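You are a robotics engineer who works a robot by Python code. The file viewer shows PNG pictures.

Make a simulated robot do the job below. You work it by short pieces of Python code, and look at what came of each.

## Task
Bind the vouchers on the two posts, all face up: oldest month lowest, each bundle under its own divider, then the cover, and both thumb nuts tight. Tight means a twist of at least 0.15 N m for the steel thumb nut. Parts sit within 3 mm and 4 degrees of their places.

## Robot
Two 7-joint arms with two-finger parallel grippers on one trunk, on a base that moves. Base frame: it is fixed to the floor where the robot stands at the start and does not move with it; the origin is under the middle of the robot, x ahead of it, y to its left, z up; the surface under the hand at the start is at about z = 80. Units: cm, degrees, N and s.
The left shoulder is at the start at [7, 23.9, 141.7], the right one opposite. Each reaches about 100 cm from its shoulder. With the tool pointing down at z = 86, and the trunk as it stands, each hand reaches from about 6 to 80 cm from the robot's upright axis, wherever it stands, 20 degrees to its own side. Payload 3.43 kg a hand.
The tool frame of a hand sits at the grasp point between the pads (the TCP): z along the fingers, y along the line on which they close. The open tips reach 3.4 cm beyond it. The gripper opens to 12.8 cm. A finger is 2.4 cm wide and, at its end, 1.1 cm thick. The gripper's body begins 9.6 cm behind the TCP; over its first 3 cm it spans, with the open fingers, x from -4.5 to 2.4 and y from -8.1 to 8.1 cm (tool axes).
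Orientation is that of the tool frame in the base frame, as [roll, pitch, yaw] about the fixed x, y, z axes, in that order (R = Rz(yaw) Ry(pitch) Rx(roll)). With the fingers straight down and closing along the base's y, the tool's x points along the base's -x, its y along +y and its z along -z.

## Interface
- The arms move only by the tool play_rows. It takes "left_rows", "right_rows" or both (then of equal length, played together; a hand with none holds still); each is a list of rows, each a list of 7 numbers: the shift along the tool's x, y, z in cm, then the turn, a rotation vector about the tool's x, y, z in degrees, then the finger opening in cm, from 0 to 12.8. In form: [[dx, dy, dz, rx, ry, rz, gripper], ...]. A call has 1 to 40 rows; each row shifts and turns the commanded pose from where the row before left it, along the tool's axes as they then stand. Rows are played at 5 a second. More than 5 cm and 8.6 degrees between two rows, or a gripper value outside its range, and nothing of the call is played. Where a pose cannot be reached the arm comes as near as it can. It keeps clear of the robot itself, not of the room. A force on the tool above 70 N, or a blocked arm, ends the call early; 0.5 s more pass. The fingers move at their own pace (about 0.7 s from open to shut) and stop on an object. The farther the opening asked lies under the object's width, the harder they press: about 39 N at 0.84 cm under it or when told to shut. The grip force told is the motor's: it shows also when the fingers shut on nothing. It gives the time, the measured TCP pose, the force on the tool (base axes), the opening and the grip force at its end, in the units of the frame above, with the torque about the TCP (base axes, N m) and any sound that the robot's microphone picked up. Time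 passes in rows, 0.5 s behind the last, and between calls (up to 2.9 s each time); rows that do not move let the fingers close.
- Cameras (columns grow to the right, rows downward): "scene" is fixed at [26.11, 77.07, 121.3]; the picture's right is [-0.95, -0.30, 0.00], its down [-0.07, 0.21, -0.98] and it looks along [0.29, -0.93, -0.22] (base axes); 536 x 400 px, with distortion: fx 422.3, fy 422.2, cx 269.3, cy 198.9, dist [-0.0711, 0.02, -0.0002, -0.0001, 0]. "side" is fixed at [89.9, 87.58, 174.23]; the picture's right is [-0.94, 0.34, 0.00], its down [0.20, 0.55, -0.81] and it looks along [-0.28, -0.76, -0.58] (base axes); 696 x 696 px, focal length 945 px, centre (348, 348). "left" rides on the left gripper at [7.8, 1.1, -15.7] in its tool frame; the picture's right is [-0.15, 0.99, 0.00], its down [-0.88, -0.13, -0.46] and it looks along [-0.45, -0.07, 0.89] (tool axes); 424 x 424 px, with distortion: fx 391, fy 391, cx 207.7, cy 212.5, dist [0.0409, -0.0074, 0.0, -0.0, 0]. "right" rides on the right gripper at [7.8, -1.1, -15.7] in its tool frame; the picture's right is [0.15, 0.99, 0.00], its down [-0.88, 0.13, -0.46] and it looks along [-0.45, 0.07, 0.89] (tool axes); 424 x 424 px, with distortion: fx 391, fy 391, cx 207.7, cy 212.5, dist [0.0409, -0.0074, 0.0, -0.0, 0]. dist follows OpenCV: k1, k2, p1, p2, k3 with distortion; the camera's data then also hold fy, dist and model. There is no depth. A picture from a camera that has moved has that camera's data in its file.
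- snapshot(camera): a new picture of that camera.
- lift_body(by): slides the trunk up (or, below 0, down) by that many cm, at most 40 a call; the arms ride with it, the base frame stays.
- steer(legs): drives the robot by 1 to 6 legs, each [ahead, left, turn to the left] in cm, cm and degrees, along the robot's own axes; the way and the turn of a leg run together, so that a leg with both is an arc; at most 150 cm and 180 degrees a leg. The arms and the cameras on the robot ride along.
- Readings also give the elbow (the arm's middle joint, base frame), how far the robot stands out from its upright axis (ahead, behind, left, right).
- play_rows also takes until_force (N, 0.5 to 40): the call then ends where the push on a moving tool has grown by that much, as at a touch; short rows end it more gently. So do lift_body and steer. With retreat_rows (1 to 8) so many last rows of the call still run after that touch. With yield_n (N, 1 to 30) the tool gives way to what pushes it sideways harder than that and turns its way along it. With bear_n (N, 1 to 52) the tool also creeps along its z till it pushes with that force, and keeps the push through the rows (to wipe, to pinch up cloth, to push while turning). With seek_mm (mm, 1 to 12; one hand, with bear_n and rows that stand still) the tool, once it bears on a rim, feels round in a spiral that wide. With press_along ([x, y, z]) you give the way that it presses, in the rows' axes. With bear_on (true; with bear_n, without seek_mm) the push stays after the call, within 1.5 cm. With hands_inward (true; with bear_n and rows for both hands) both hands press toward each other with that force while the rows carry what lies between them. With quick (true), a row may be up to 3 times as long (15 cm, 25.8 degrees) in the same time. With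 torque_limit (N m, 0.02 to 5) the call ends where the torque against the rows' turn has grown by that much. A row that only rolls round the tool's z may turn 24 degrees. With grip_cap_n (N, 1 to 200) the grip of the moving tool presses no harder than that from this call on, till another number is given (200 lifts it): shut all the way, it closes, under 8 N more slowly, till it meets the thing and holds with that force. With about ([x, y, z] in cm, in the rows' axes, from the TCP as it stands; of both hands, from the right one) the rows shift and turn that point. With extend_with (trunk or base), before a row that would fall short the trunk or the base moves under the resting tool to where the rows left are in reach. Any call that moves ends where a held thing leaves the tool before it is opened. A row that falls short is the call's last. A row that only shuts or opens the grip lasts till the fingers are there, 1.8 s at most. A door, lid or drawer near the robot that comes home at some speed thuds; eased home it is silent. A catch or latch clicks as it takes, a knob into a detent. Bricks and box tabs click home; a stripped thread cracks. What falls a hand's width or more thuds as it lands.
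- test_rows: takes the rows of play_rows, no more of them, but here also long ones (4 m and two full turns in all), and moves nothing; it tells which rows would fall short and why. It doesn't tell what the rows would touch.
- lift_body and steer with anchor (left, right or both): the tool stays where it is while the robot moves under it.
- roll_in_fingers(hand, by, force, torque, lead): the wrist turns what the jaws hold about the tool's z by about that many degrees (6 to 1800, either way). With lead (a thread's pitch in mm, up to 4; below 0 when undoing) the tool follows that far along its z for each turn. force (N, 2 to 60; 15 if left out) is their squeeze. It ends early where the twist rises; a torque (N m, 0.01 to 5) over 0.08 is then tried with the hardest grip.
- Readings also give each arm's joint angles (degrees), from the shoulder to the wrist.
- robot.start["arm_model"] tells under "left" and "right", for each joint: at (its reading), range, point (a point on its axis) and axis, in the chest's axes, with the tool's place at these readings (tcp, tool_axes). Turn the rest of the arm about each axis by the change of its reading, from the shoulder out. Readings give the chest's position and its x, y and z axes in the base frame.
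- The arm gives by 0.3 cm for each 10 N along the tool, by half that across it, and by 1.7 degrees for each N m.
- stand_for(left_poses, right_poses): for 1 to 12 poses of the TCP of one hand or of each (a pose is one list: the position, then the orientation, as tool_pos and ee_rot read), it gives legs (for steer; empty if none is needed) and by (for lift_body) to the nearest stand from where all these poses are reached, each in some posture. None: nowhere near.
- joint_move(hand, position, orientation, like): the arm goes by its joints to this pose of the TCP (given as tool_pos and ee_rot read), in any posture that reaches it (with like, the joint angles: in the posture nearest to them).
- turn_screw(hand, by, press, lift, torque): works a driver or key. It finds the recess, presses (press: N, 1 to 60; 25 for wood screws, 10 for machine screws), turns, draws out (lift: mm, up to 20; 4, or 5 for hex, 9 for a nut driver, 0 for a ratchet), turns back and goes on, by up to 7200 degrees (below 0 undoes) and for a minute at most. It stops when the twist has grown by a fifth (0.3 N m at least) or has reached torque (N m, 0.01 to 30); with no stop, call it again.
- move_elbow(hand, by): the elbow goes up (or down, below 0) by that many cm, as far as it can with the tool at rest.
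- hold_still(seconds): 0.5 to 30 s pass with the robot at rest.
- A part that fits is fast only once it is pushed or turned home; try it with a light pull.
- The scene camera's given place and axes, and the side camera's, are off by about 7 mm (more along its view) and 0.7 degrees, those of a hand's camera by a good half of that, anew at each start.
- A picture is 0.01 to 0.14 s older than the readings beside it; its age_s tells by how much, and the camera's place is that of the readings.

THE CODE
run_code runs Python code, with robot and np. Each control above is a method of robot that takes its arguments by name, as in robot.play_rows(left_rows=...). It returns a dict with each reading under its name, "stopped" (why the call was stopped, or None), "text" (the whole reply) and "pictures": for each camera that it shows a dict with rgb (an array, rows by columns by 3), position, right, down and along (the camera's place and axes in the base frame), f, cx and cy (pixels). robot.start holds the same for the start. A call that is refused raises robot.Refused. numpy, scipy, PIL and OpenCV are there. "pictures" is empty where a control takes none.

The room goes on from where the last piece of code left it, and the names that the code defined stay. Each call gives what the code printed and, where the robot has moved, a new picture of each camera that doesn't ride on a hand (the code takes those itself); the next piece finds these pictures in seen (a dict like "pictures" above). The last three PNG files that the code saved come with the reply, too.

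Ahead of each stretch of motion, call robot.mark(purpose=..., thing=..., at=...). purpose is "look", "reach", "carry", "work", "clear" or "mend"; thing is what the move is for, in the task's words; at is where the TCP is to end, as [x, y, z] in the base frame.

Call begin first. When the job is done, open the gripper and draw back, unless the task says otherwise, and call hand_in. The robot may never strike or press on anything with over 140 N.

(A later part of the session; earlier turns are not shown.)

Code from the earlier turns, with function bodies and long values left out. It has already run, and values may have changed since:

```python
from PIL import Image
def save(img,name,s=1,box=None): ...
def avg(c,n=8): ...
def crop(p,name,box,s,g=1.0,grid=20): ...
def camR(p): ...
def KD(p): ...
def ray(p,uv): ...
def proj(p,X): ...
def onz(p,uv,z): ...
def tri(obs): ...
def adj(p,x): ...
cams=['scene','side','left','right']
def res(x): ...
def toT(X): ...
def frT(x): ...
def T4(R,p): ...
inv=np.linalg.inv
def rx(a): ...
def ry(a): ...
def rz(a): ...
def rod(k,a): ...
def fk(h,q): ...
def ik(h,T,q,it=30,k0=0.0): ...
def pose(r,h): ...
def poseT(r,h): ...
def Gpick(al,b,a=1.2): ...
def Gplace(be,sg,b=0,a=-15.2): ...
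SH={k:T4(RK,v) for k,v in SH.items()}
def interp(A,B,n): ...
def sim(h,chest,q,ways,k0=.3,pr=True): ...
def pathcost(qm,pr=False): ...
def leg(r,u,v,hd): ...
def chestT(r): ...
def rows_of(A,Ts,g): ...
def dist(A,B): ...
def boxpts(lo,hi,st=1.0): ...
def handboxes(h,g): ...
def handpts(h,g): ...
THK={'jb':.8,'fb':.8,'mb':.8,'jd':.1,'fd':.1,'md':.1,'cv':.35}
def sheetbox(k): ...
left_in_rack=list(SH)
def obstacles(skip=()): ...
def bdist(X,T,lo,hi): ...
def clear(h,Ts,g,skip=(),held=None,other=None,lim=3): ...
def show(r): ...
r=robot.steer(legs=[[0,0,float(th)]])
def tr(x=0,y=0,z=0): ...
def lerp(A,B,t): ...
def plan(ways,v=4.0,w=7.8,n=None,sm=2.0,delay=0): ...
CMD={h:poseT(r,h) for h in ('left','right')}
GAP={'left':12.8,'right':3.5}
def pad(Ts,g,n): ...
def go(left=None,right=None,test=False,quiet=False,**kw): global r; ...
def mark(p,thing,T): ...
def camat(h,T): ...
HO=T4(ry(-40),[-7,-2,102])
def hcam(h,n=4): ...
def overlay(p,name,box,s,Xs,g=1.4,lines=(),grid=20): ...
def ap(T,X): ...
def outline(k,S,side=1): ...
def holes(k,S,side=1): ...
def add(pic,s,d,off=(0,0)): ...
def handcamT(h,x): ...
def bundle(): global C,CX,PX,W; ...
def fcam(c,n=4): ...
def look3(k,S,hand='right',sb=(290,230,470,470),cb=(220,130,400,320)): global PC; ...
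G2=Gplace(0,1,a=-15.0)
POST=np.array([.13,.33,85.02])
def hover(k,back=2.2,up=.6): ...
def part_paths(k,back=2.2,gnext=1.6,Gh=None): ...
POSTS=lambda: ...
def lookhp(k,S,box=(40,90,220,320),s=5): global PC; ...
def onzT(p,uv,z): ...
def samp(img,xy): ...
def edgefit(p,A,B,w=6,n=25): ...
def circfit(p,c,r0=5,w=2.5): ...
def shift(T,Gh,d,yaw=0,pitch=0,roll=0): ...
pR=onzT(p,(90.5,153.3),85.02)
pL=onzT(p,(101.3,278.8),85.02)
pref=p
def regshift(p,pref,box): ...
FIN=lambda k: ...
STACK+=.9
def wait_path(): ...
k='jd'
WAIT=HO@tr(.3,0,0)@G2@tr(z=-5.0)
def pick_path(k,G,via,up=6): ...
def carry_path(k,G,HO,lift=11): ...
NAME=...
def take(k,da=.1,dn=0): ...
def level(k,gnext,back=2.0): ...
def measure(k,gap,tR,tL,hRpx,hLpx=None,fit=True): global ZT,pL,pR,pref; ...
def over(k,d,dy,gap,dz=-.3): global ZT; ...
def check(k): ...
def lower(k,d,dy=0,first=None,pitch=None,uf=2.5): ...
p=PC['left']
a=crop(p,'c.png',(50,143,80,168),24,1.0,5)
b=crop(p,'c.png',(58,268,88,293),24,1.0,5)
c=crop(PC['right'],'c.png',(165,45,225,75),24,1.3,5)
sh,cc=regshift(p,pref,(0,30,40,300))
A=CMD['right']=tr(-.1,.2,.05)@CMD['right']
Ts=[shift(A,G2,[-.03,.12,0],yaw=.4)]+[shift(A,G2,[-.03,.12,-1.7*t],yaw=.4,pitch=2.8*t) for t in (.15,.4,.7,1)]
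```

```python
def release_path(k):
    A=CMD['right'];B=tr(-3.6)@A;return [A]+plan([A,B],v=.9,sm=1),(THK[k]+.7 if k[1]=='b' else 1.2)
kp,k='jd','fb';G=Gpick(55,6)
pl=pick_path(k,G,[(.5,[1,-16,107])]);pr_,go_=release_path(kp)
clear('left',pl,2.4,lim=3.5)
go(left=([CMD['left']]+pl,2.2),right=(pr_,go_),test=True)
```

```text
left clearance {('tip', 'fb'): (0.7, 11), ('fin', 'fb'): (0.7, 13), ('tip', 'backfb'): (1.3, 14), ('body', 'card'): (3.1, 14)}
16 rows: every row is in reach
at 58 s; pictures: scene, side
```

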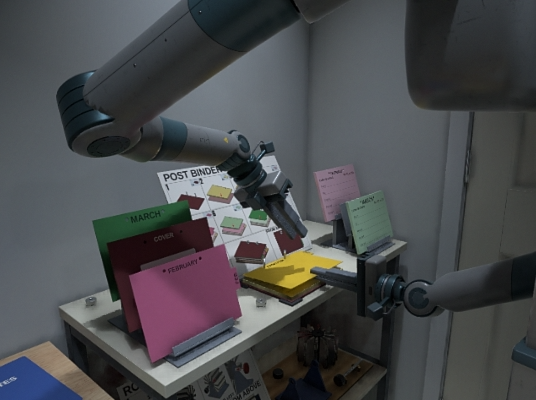

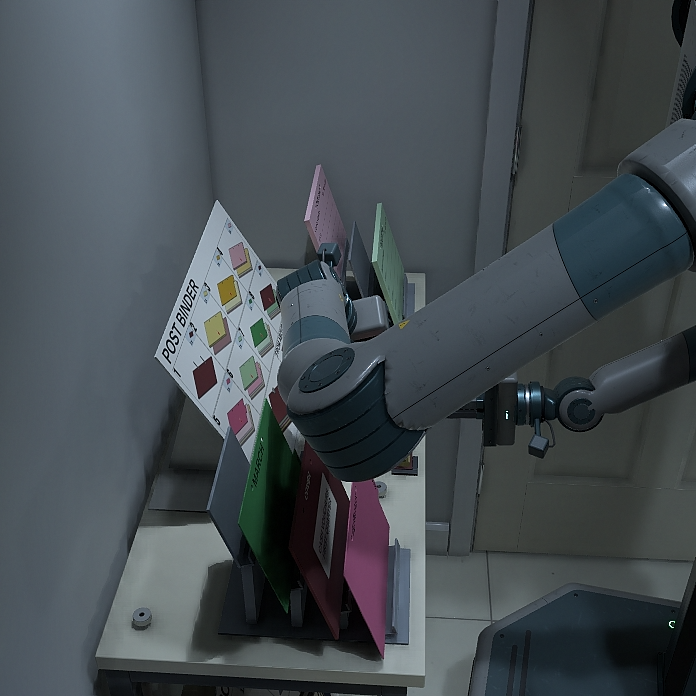

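```python
def after_pick(kp):
    global PC
    PC={c:fcam(c) for c in cams}
    overlay(PC['left'],'a.png',(100,60,300,340),3,[],lines=[outline(j,SH[j],s) for j in left_in_rack for s in (1,-1)])
    overlay(PC['right'],'b.png',(140,0,280,200),5,[])
    a=crop(PC['scene'],'c.png',(230,230,370,320),6,1.4);b=crop(PC['side'],'c.png',(290,350,430,480),6,1.2);Image.fromarray(np.vstack([a,b])).save('c.png')
mark('reach',NAME[k],pl[-1])
go(left=([CMD['left']]+pl,[2.2]+[2.7]*len(pl)),right=(pr_,go_));after_pick(kp)
```

```text
stopped None t 62.7
left T [  4.4  -26.47 102.64] F [ 0.4  -0.15  0.6 ] M [ 0.02 -0.02  0.03] gap 2.71 gf 0.1 q [ 68. -11. -81.  44. -81.  60. -31.] elb [ -7.  16. 127.]
right T [-18.43   0.2   83.49] F [ 0.24 -0.55  0.  ] M [-0.01  0.01 -0.01] gap 1.24 gf 0.1 q [-31.  -4. -18.  90.  10.  27.  68.] elb [-69.  -6. 103.]
{"left joints allow a turn about the tool's z of": [140.0, -210.0], "right joints allow a turn about the tool's z of": [140.0, 0.0]}
left meas-cmd [-0.    0.23  0.35] [-0.2   0.27  0.19]
right meas-cmd [-0.08 -0.07 -0.08] [ 0.11  0.2  -0.1 ]
at 63 s; pictures: scene, side, a.png, b.png, c.png
```

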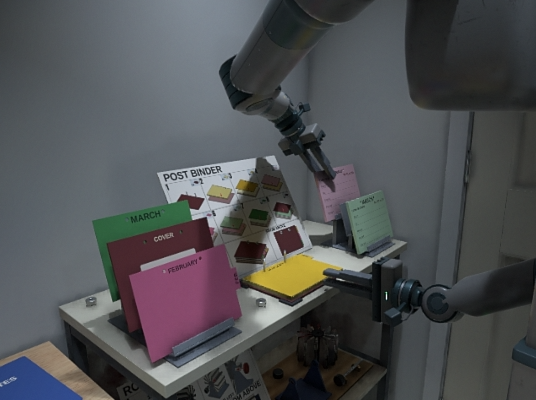

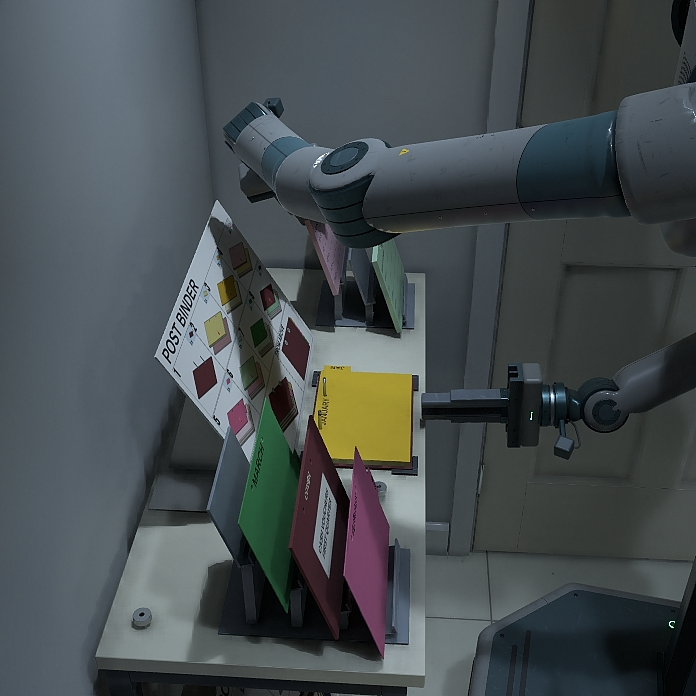

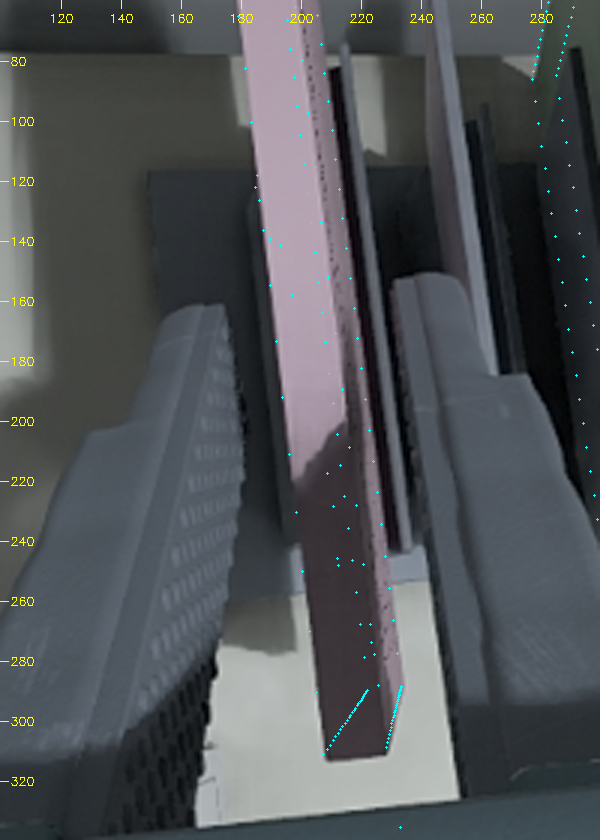

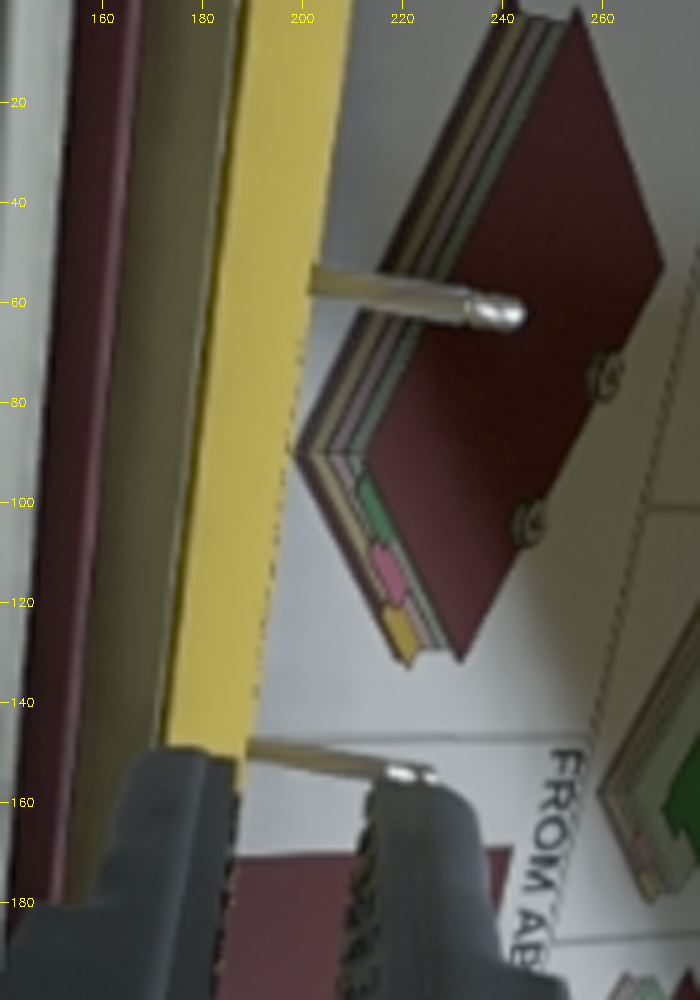

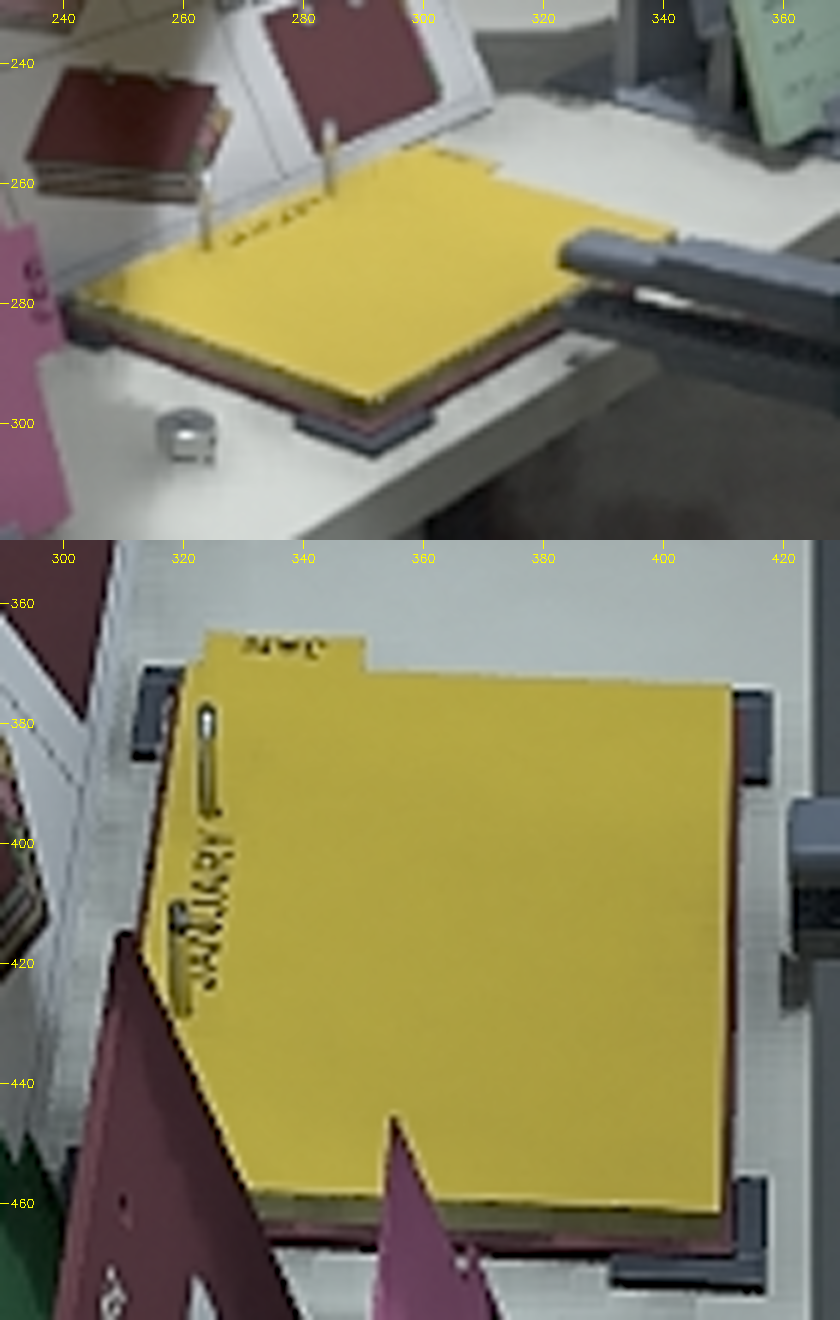

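```python
STACK+=.1
def wait_path():return plan([CMD['right'],tr(-1.5,0,2)@CMD['right'],WAIT],v=2.5,w=5)
def fetch(k,G,lift):
    left_in_rack.remove(k);pl=carry_path(k,G,HO,lift);pr_=wait_path();clear('left',pl[3:],THK[k],held=(k,G),other=([WAIT],3),lim=3)
    go(left=([CMD['left']],0))
    assert r['left_gripper_force']>20
    mark('carry',NAME[k],pl[-1]);go(left=(pl,0),right=(pr_,np.minimum(THK[k]+2.4,np.linspace(GAP['right'],6,len(pr_)))));look3(k,HO)
fetch(k,G,7)
```

```text
left clearance {('sheet', 'backjb'): (2.6, 0), ('sheet', 'backfb'): (0.1, 0), ('sheet', 'lipfb'): (2.7, 0), ('sheet', 'otip0'): (2.9, 11), ('sheet', 'otip1'): (2.9, 11)}
stopped None t 63.3
left T [  4.36 -26.44 102.6 ] F [-0.78 -0.46 -0.4 ] M [ 0.03 -0.07  0.07] gap 0.89 gf 38.8 q [ 68. -11. -81.  44. -81.  60. -31.] elb [ -7.  16. 126.]
right T [-18.43   0.19  83.49] F [-0.08  0.18 -0.3 ] M [0.01 0.03 0.01] gap 1.24 gf 0.1 q [-31.  -4. -18.  90.  10.  27.  68.] elb [-69.  -6. 103.]
{'left_mean force': [-0.26, 0.16, -0.06], 'right_mean force': [0.13, -0.07, 0.04], "left joints allow a turn about the tool's z of": [140.0, -210.0]}
left meas-cmd [-0.04  0.26  0.31] [-0.2   0.27  0.19]
stopped None t 67.7
left T [ -6.15   4.07 102.84] F [ 0.46  0.2  -2.3 ] M [ 0.1  -0.14  0.  ] gap 0.89 gf 39.3 q [ 56.  31. -78.  88. -60.  70. -22.] elb [ -8.  47. 121.]
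right T [-21.99  -1.94  89.22] F [0.06 0.36 0.  ] M [ 0.02 -0.04  0.01] gap 3.29 gf 0.1 q [-17.  -1. -24.  60.   6.  87.  75.] elb [-61. -10. 100.]
{"left joints allow a turn about the tool's z of": [150.0, -240.0], "right joints allow a turn about the tool's z of": [120.0, -60.0]}
left meas-cmd [-0.06  0.07  0.07] [-0.02  0.31  0.18]
right meas-cmd [ 0.1   0.06 -0.12] [-0.1  0.1 -0.4]
at 68 s; pictures: scene, side, a.png, b.png, c.png
```

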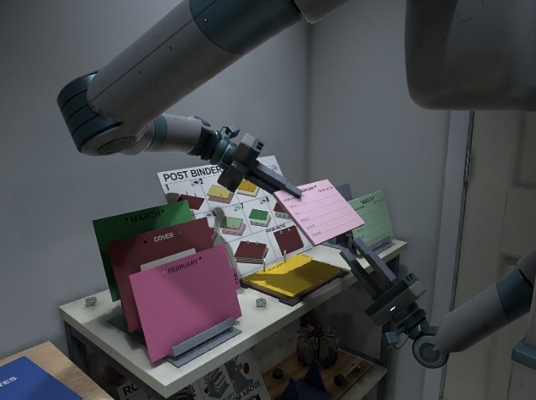

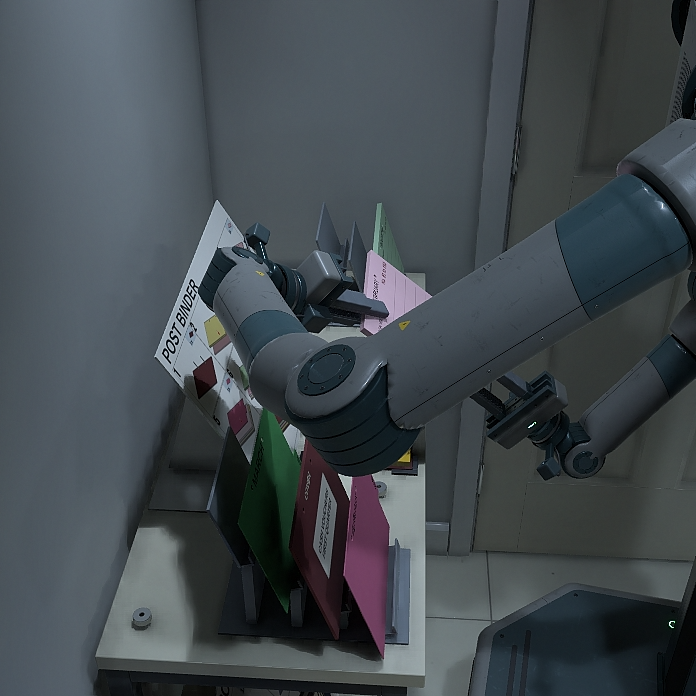

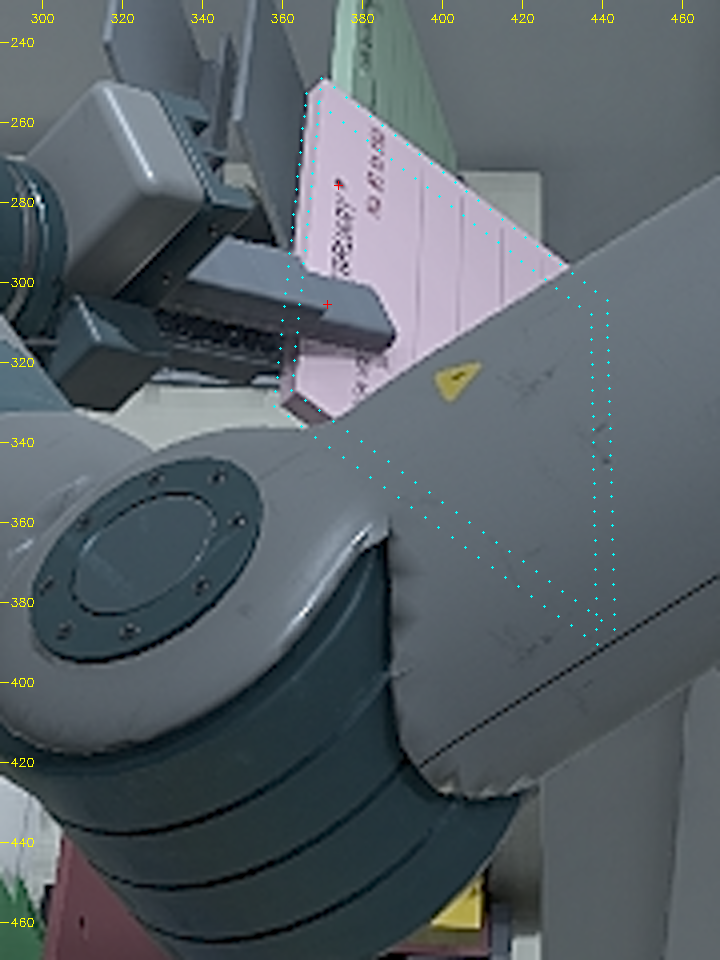

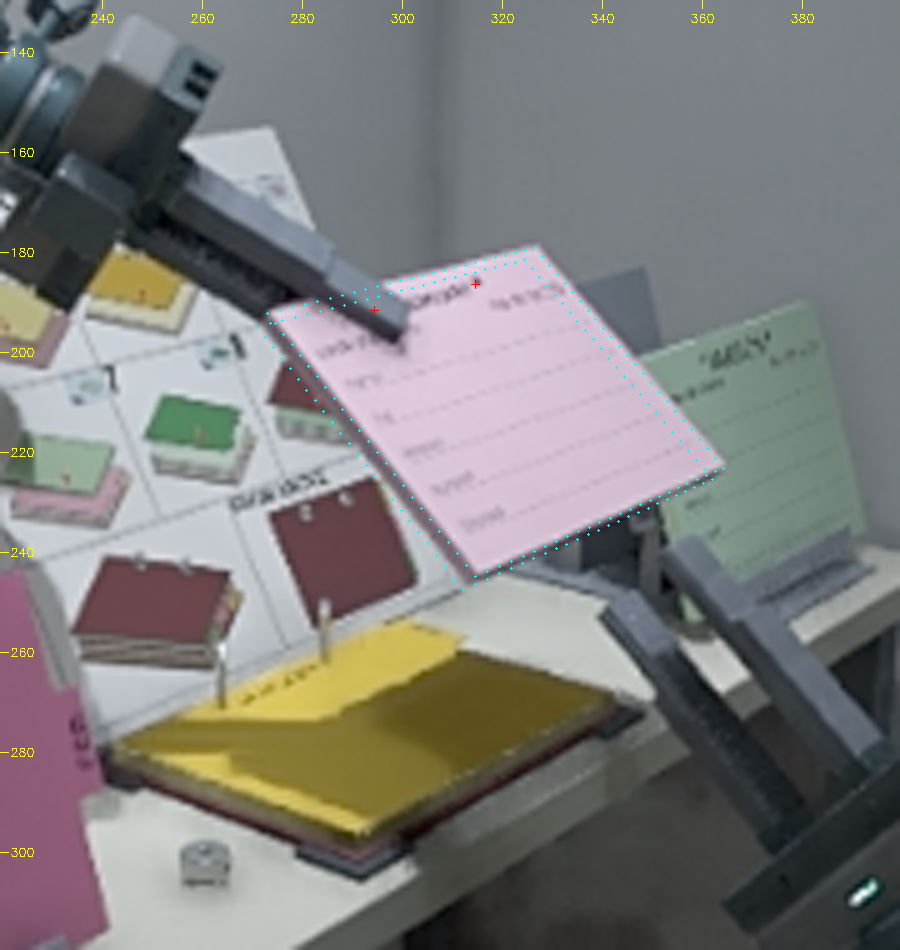

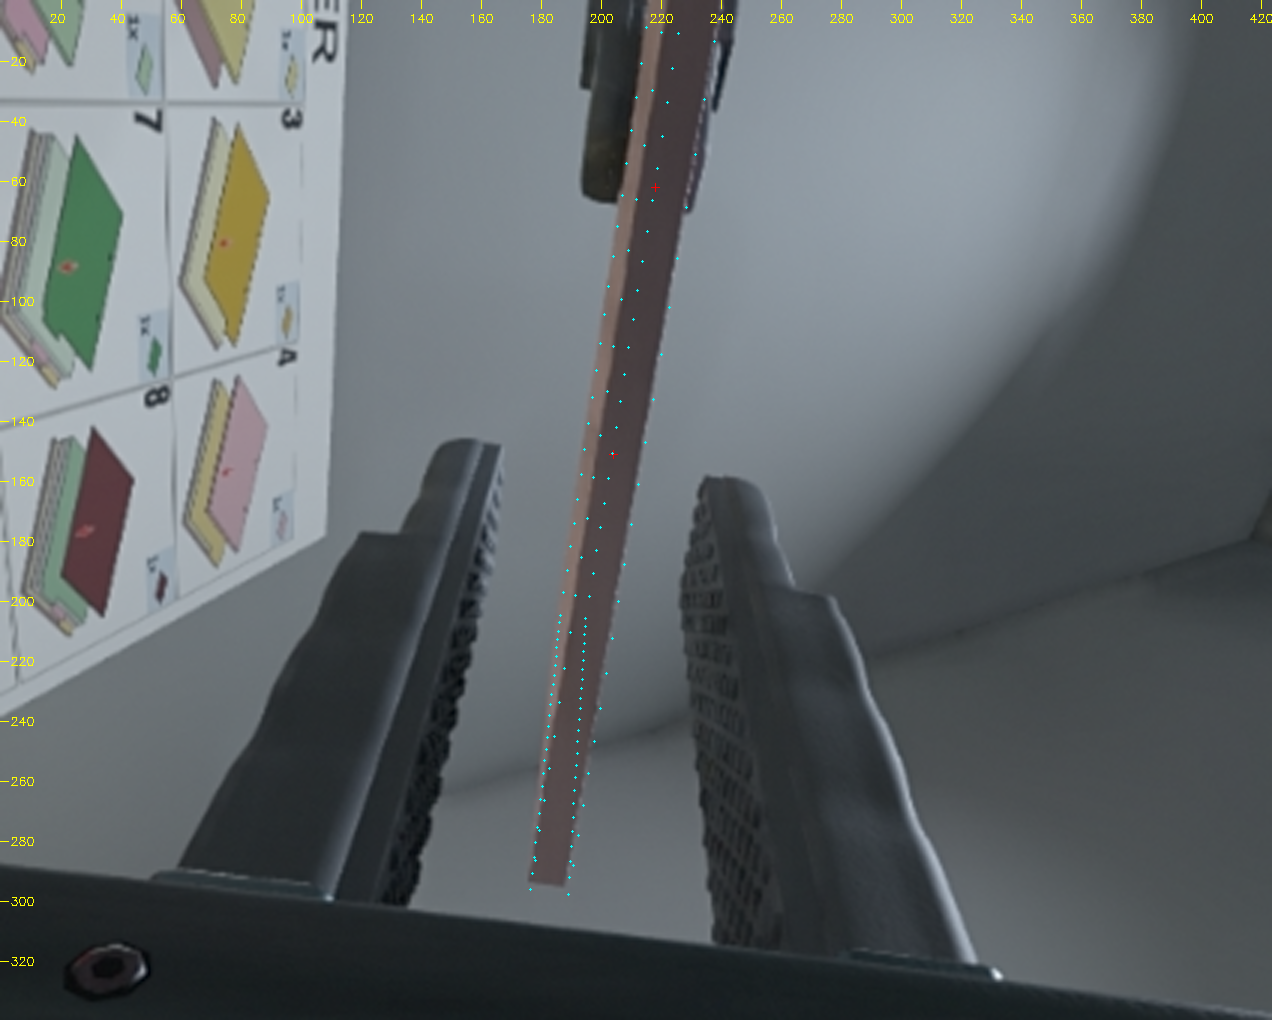

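```python
if take(k,.05,.05): level(k,1.6)
crop(PC['right'],'c.png',(150,30,240,80),12,1.3,10);
```

```text
stopped None t 69.7
left T [ -6.1    4.04 102.8 ] F [ 1.61  0.06 -3.7 ] M [ 0.17 -0.38  0.02] gap 0.89 gf 39.4 q [ 56.  31. -78.  89. -60.  70. -22.] elb [ -8.  47. 121.]
right T [-18.42  -1.93  92.3 ] F [-1.67 -0.19  2.5 ] M [ 0.04 -0.16  0.11] gap 0.85 gf 38.8 q [-17.  -1. -24.  68.   5.  79.  75.] elb [-60. -10. 100.]
{"right joints allow a turn about the tool's z of": [120.0, -50.0]}
right meas-cmd [ 0.07  0.07 -0.13] [ 0.  -0.   0.1]
left clearance {}
right clearance {('sheet', 'otip0'): (1.0, 0), ('sheet', 'otip1'): (1.1, 1), ('sheet', 'ofin0'): (1.0, 0), ('sheet', 'ofin1'): (1.1, 0), ('sheet', 'posts'): (1.0, 13)}
stopped None t 73.4
left T [-6.43  2.14 93.98] F [ 1.13 -0.81  0.3 ] M [-0.   -0.02  0.04] gap 1.59 gf 0.0 q [ 55.  32. -87. 100. -95.  49. -16.] elb [ -9.  48. 120.]
right T [-16.72   0.11  86.07] F [-0.46 -0.2  -0.4 ] M [0.02 0.17 0.03] gap 0.85 gf 39.1 q [-30.  -4. -19.  92.  11.  27.  67.] elb [-69.  -6. 103.]
{"left joints allow a turn about the tool's z of": [150.0, -190.0], "right joints allow a turn about the tool's z of": [140.0, 0.0]}
left meas-cmd [-0.23  0.14 -0.02] [-0.3   0.25  0.09]
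right meas-cmd [ 0.15 -0.22 -0.3 ] [ 0.   0.5 -0.1]
at 73 s; pictures: scene, side, a.png, b.png, c.png
```

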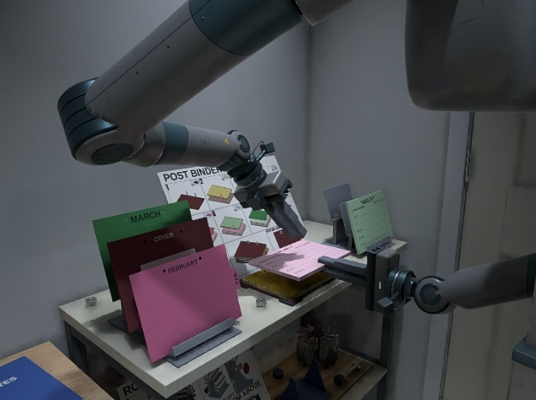

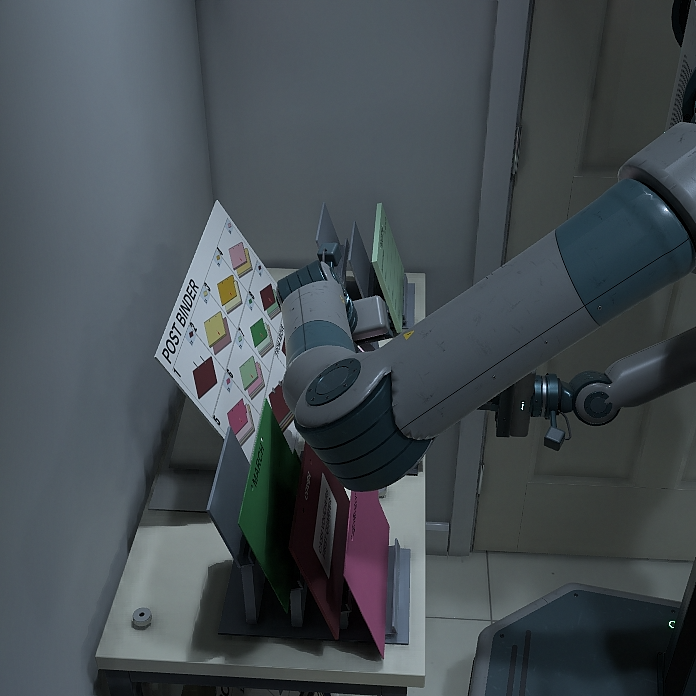

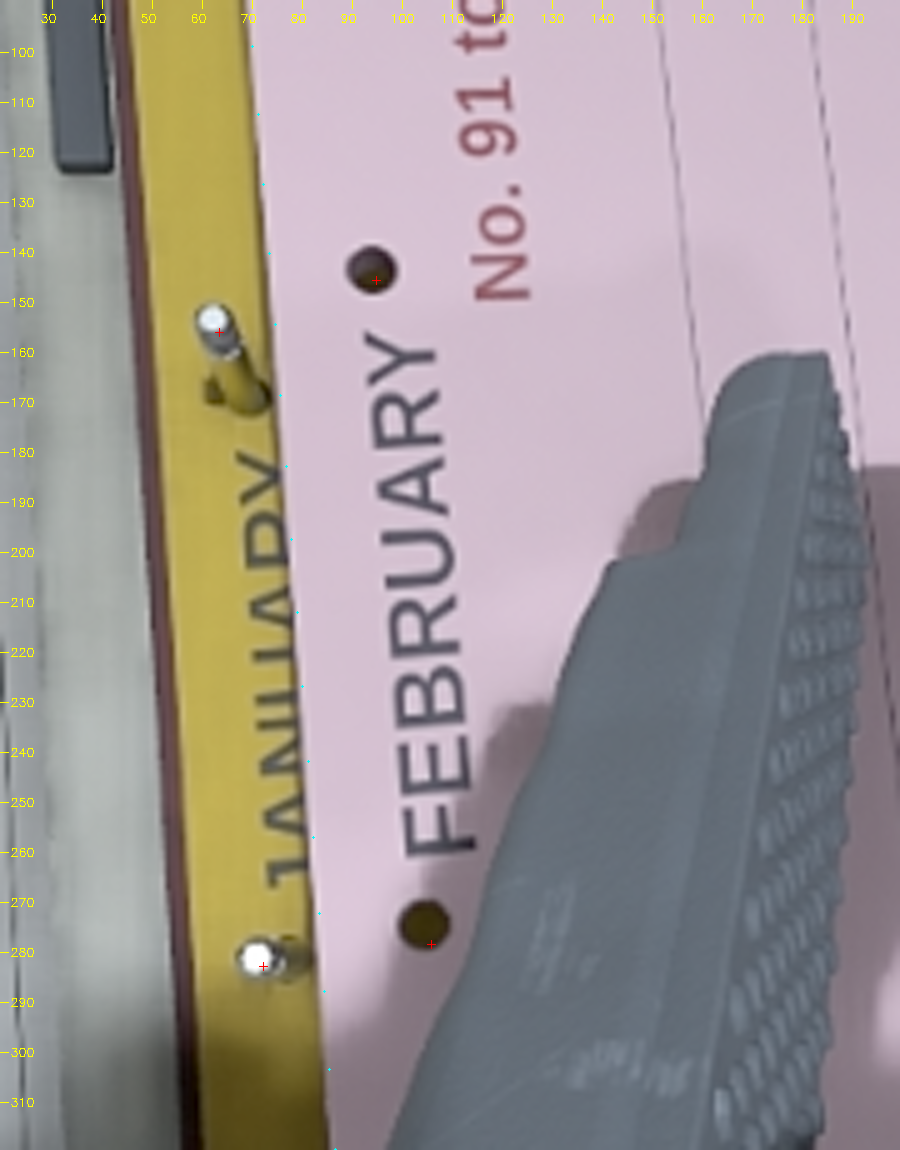

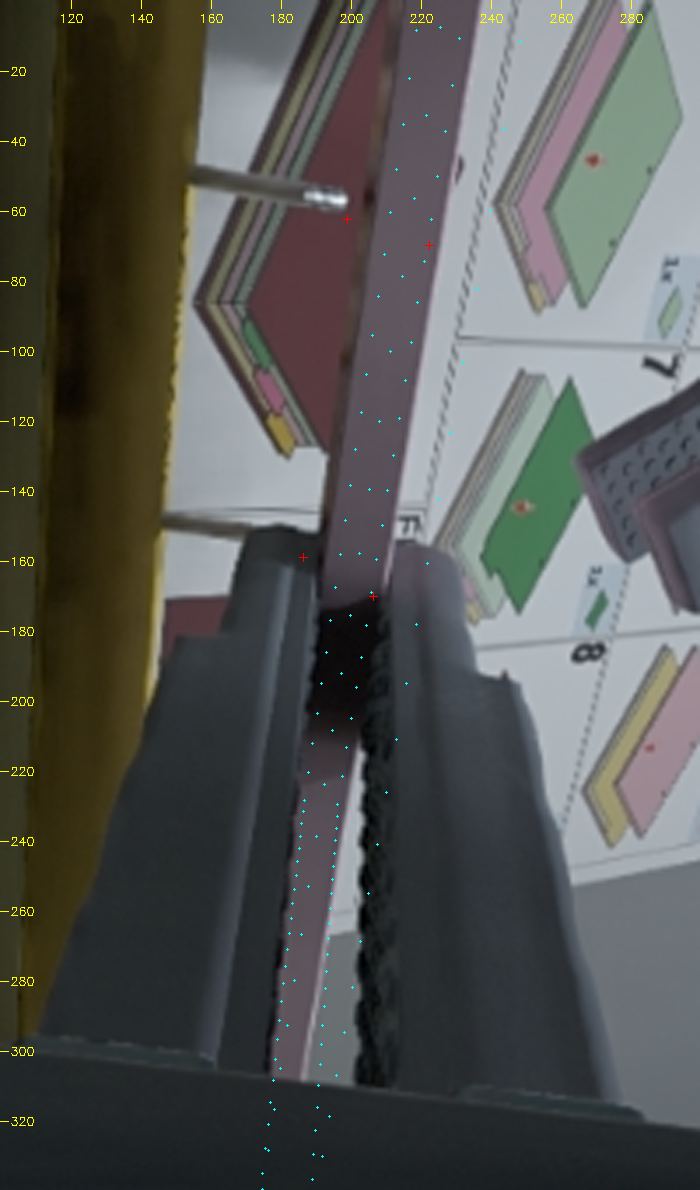

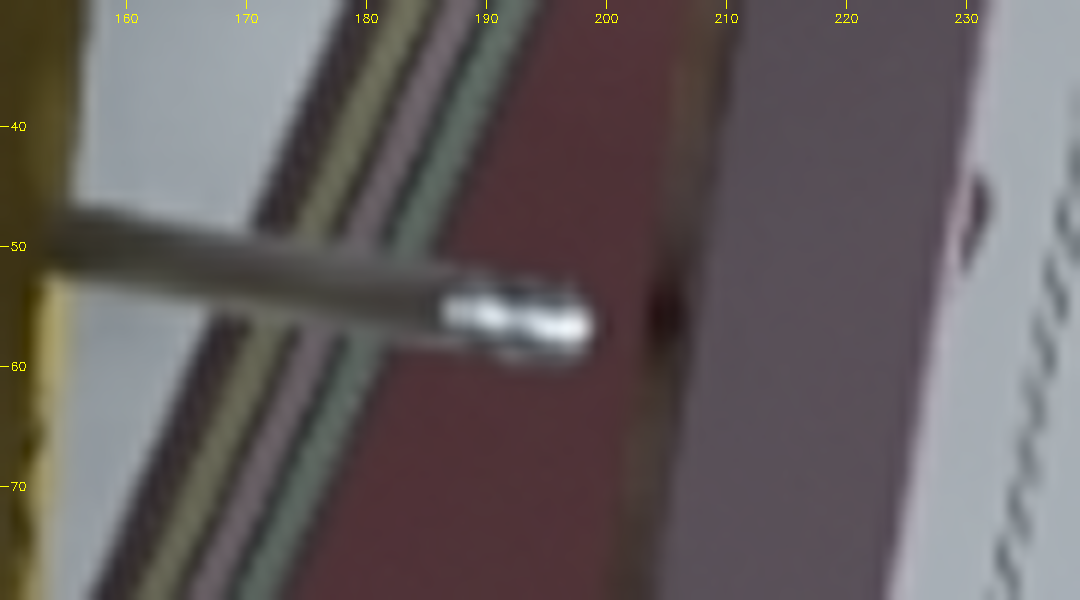

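```python
d,dy=measure(k,.42,(62.2,153.6),(71,281.3),(94,143.7),(104.3,274.5))
if abs(dy)<.4:dy=0
if abs(d[0]-2)<.4 and abs(d[1])<.7 and abs(dy)<1.5: d,dy=over(k,d,dy,.42,dz=-.05)
```

```text
tips [ 62.11 153.39] 2.4635502768827933 [ 70.91 281.15] 2.7831887006871425
[ 0.19 -3.85 85.02] [ 0.2   4.23 85.02] 8.074173026729646
hole [ 93.9  143.52] 4.9288718631868855 [-1.82 -3.97 86.34]
sheet yaw -0.14 post yaw -0.05 0.006008536752353522
left hole off [ 1.99  0.13 -1.32] 5.229739157157849
move [2.   0.12] yaw 0.08743987360642946
stopped None t 74.7
left T [-6.43  2.13 93.97] F [0.31 0.03 0.2 ] M [ 0.02 -0.    0.01] gap 1.59 gf 0.1 q [ 55.  32. -87. 100. -95.  49. -16.] elb [ -9.  47. 120.]
right T [-14.88   0.5   86.15] F [ 0.87 -1.47  0.5 ] M [-0.    0.17 -0.01] gap 0.85 gf 38.4 q [-28.  -5. -19.  92.  12.  26.  66.] elb [-68.  -6. 103.]
{"right joints allow a turn about the tool's z of": [140.0, -10.0]}
right meas-cmd [-0.01  0.05 -0.17] [ 0.   0.5 -0.1]
[ 67.88 281.12] [ 67.95 281.13] 5.24 [ 0. -0.]
[ 58.7  146.79] [ 59.53 146.7 ] 5.04 [0.05 0.  ]
reg [-0.74 -0.06] 0.8374334160181552 move [0.03 0.  ] 0.3076449859572078
at 75 s; pictures: scene, side, a.png, b.png, c.png
```

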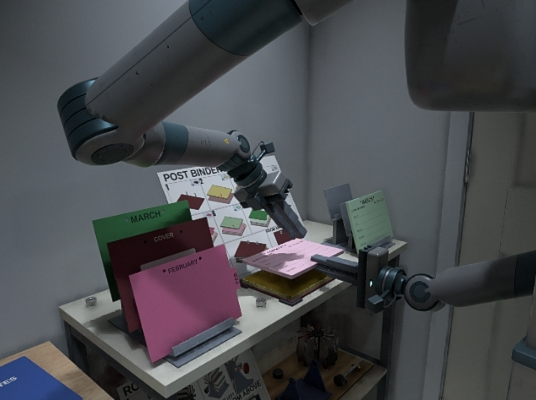

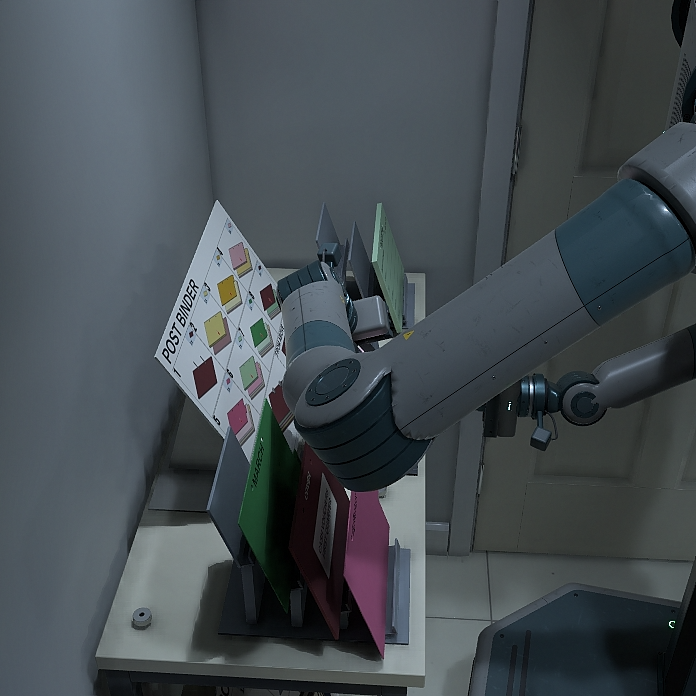

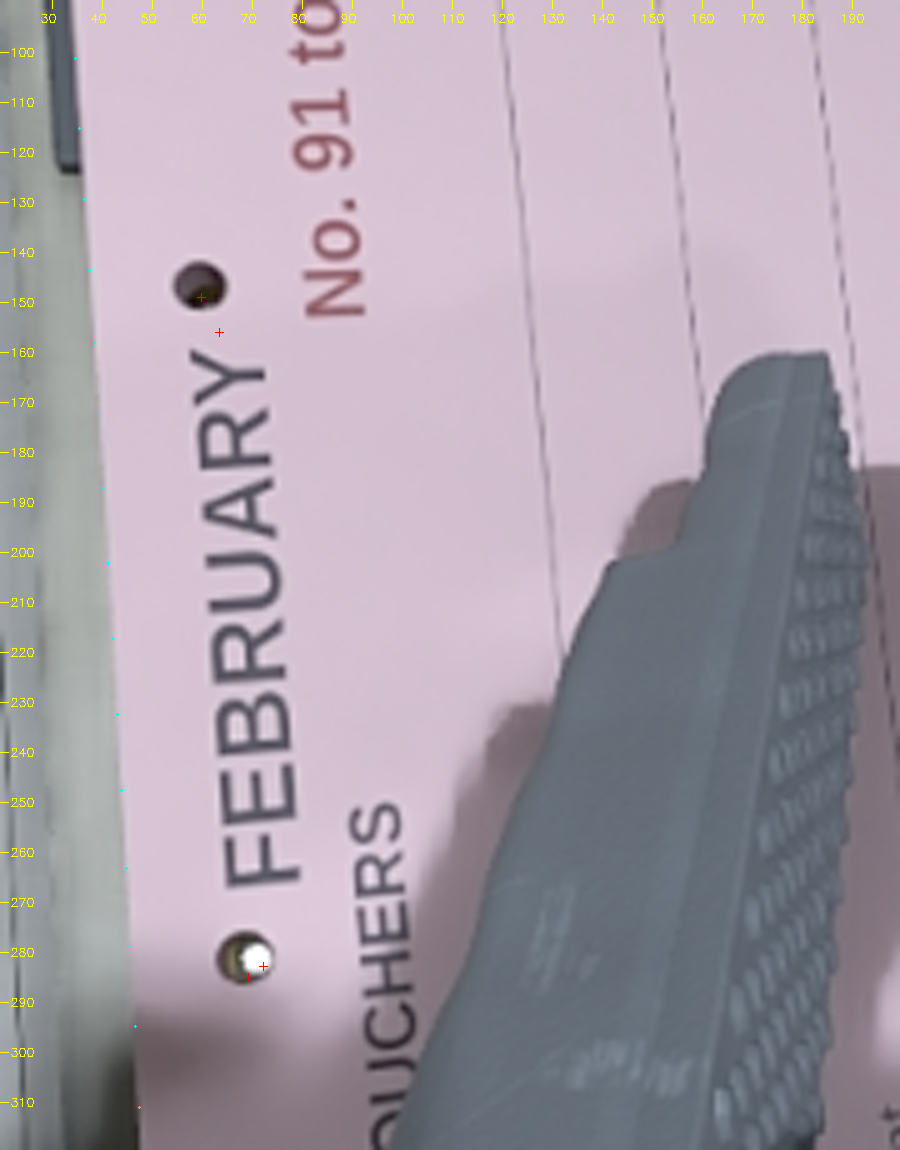

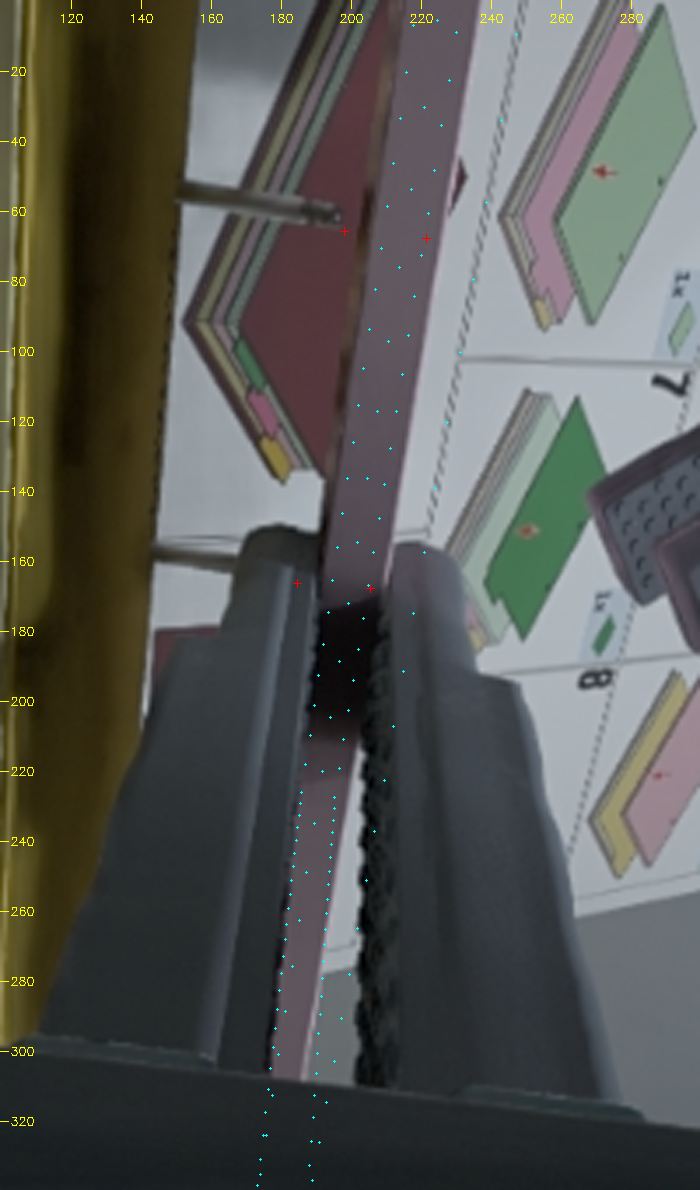

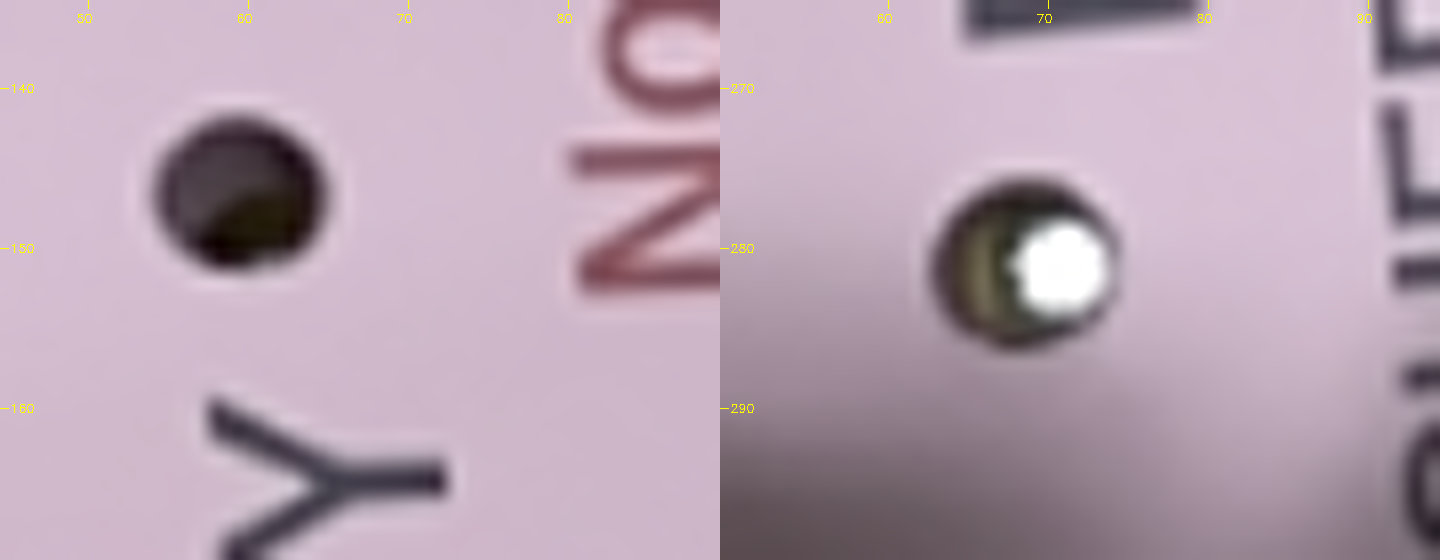

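```python
_rs=regshift
def regshift(p,pref,box):return _rs(p,pref,(0,30,26,300))
lower(k,[0,0],uf=3.5)
```

```text
total 3.0198341617490314 gap 0.37000000000000455 ztcp 83.82365828878851
stopped stopped in row 9 (right hand): the force on the tool changed by as much as was asked; the commanded pose now lies on the row's line, as far along as the tool got t 77.1
left T [-6.42  2.13 93.97] F [-0.9  -0.18 -0.4 ] M [0.   0.   0.02] gap 1.59 gf 0.1 q [ 55.  32. -87. 100. -95.  49. -16.] elb [ -9.  48. 120.]
right T [-14.8    0.3   84.52] F [2.16 0.3  0.4 ] M [0.01 0.27 0.09] gap 0.85 gf 39.1 q [-28.  -5. -19.  89.  12.  26.  66.] elb [-67.  -6. 103.]
{"right joints allow a turn about the tool's z of": [140.0, -10.0], 'stopped in row 9 (right hand)': "the force on the tool changed by as much as was asked; the commanded pose now lies on the row's line, as far along as the tool got"}
right meas-cmd [ 0.06 -0.15  0.7 ] [-0.  -0.4 -0.1]
at 77 s; pictures: scene, side, a.png, b.png, c.png
```

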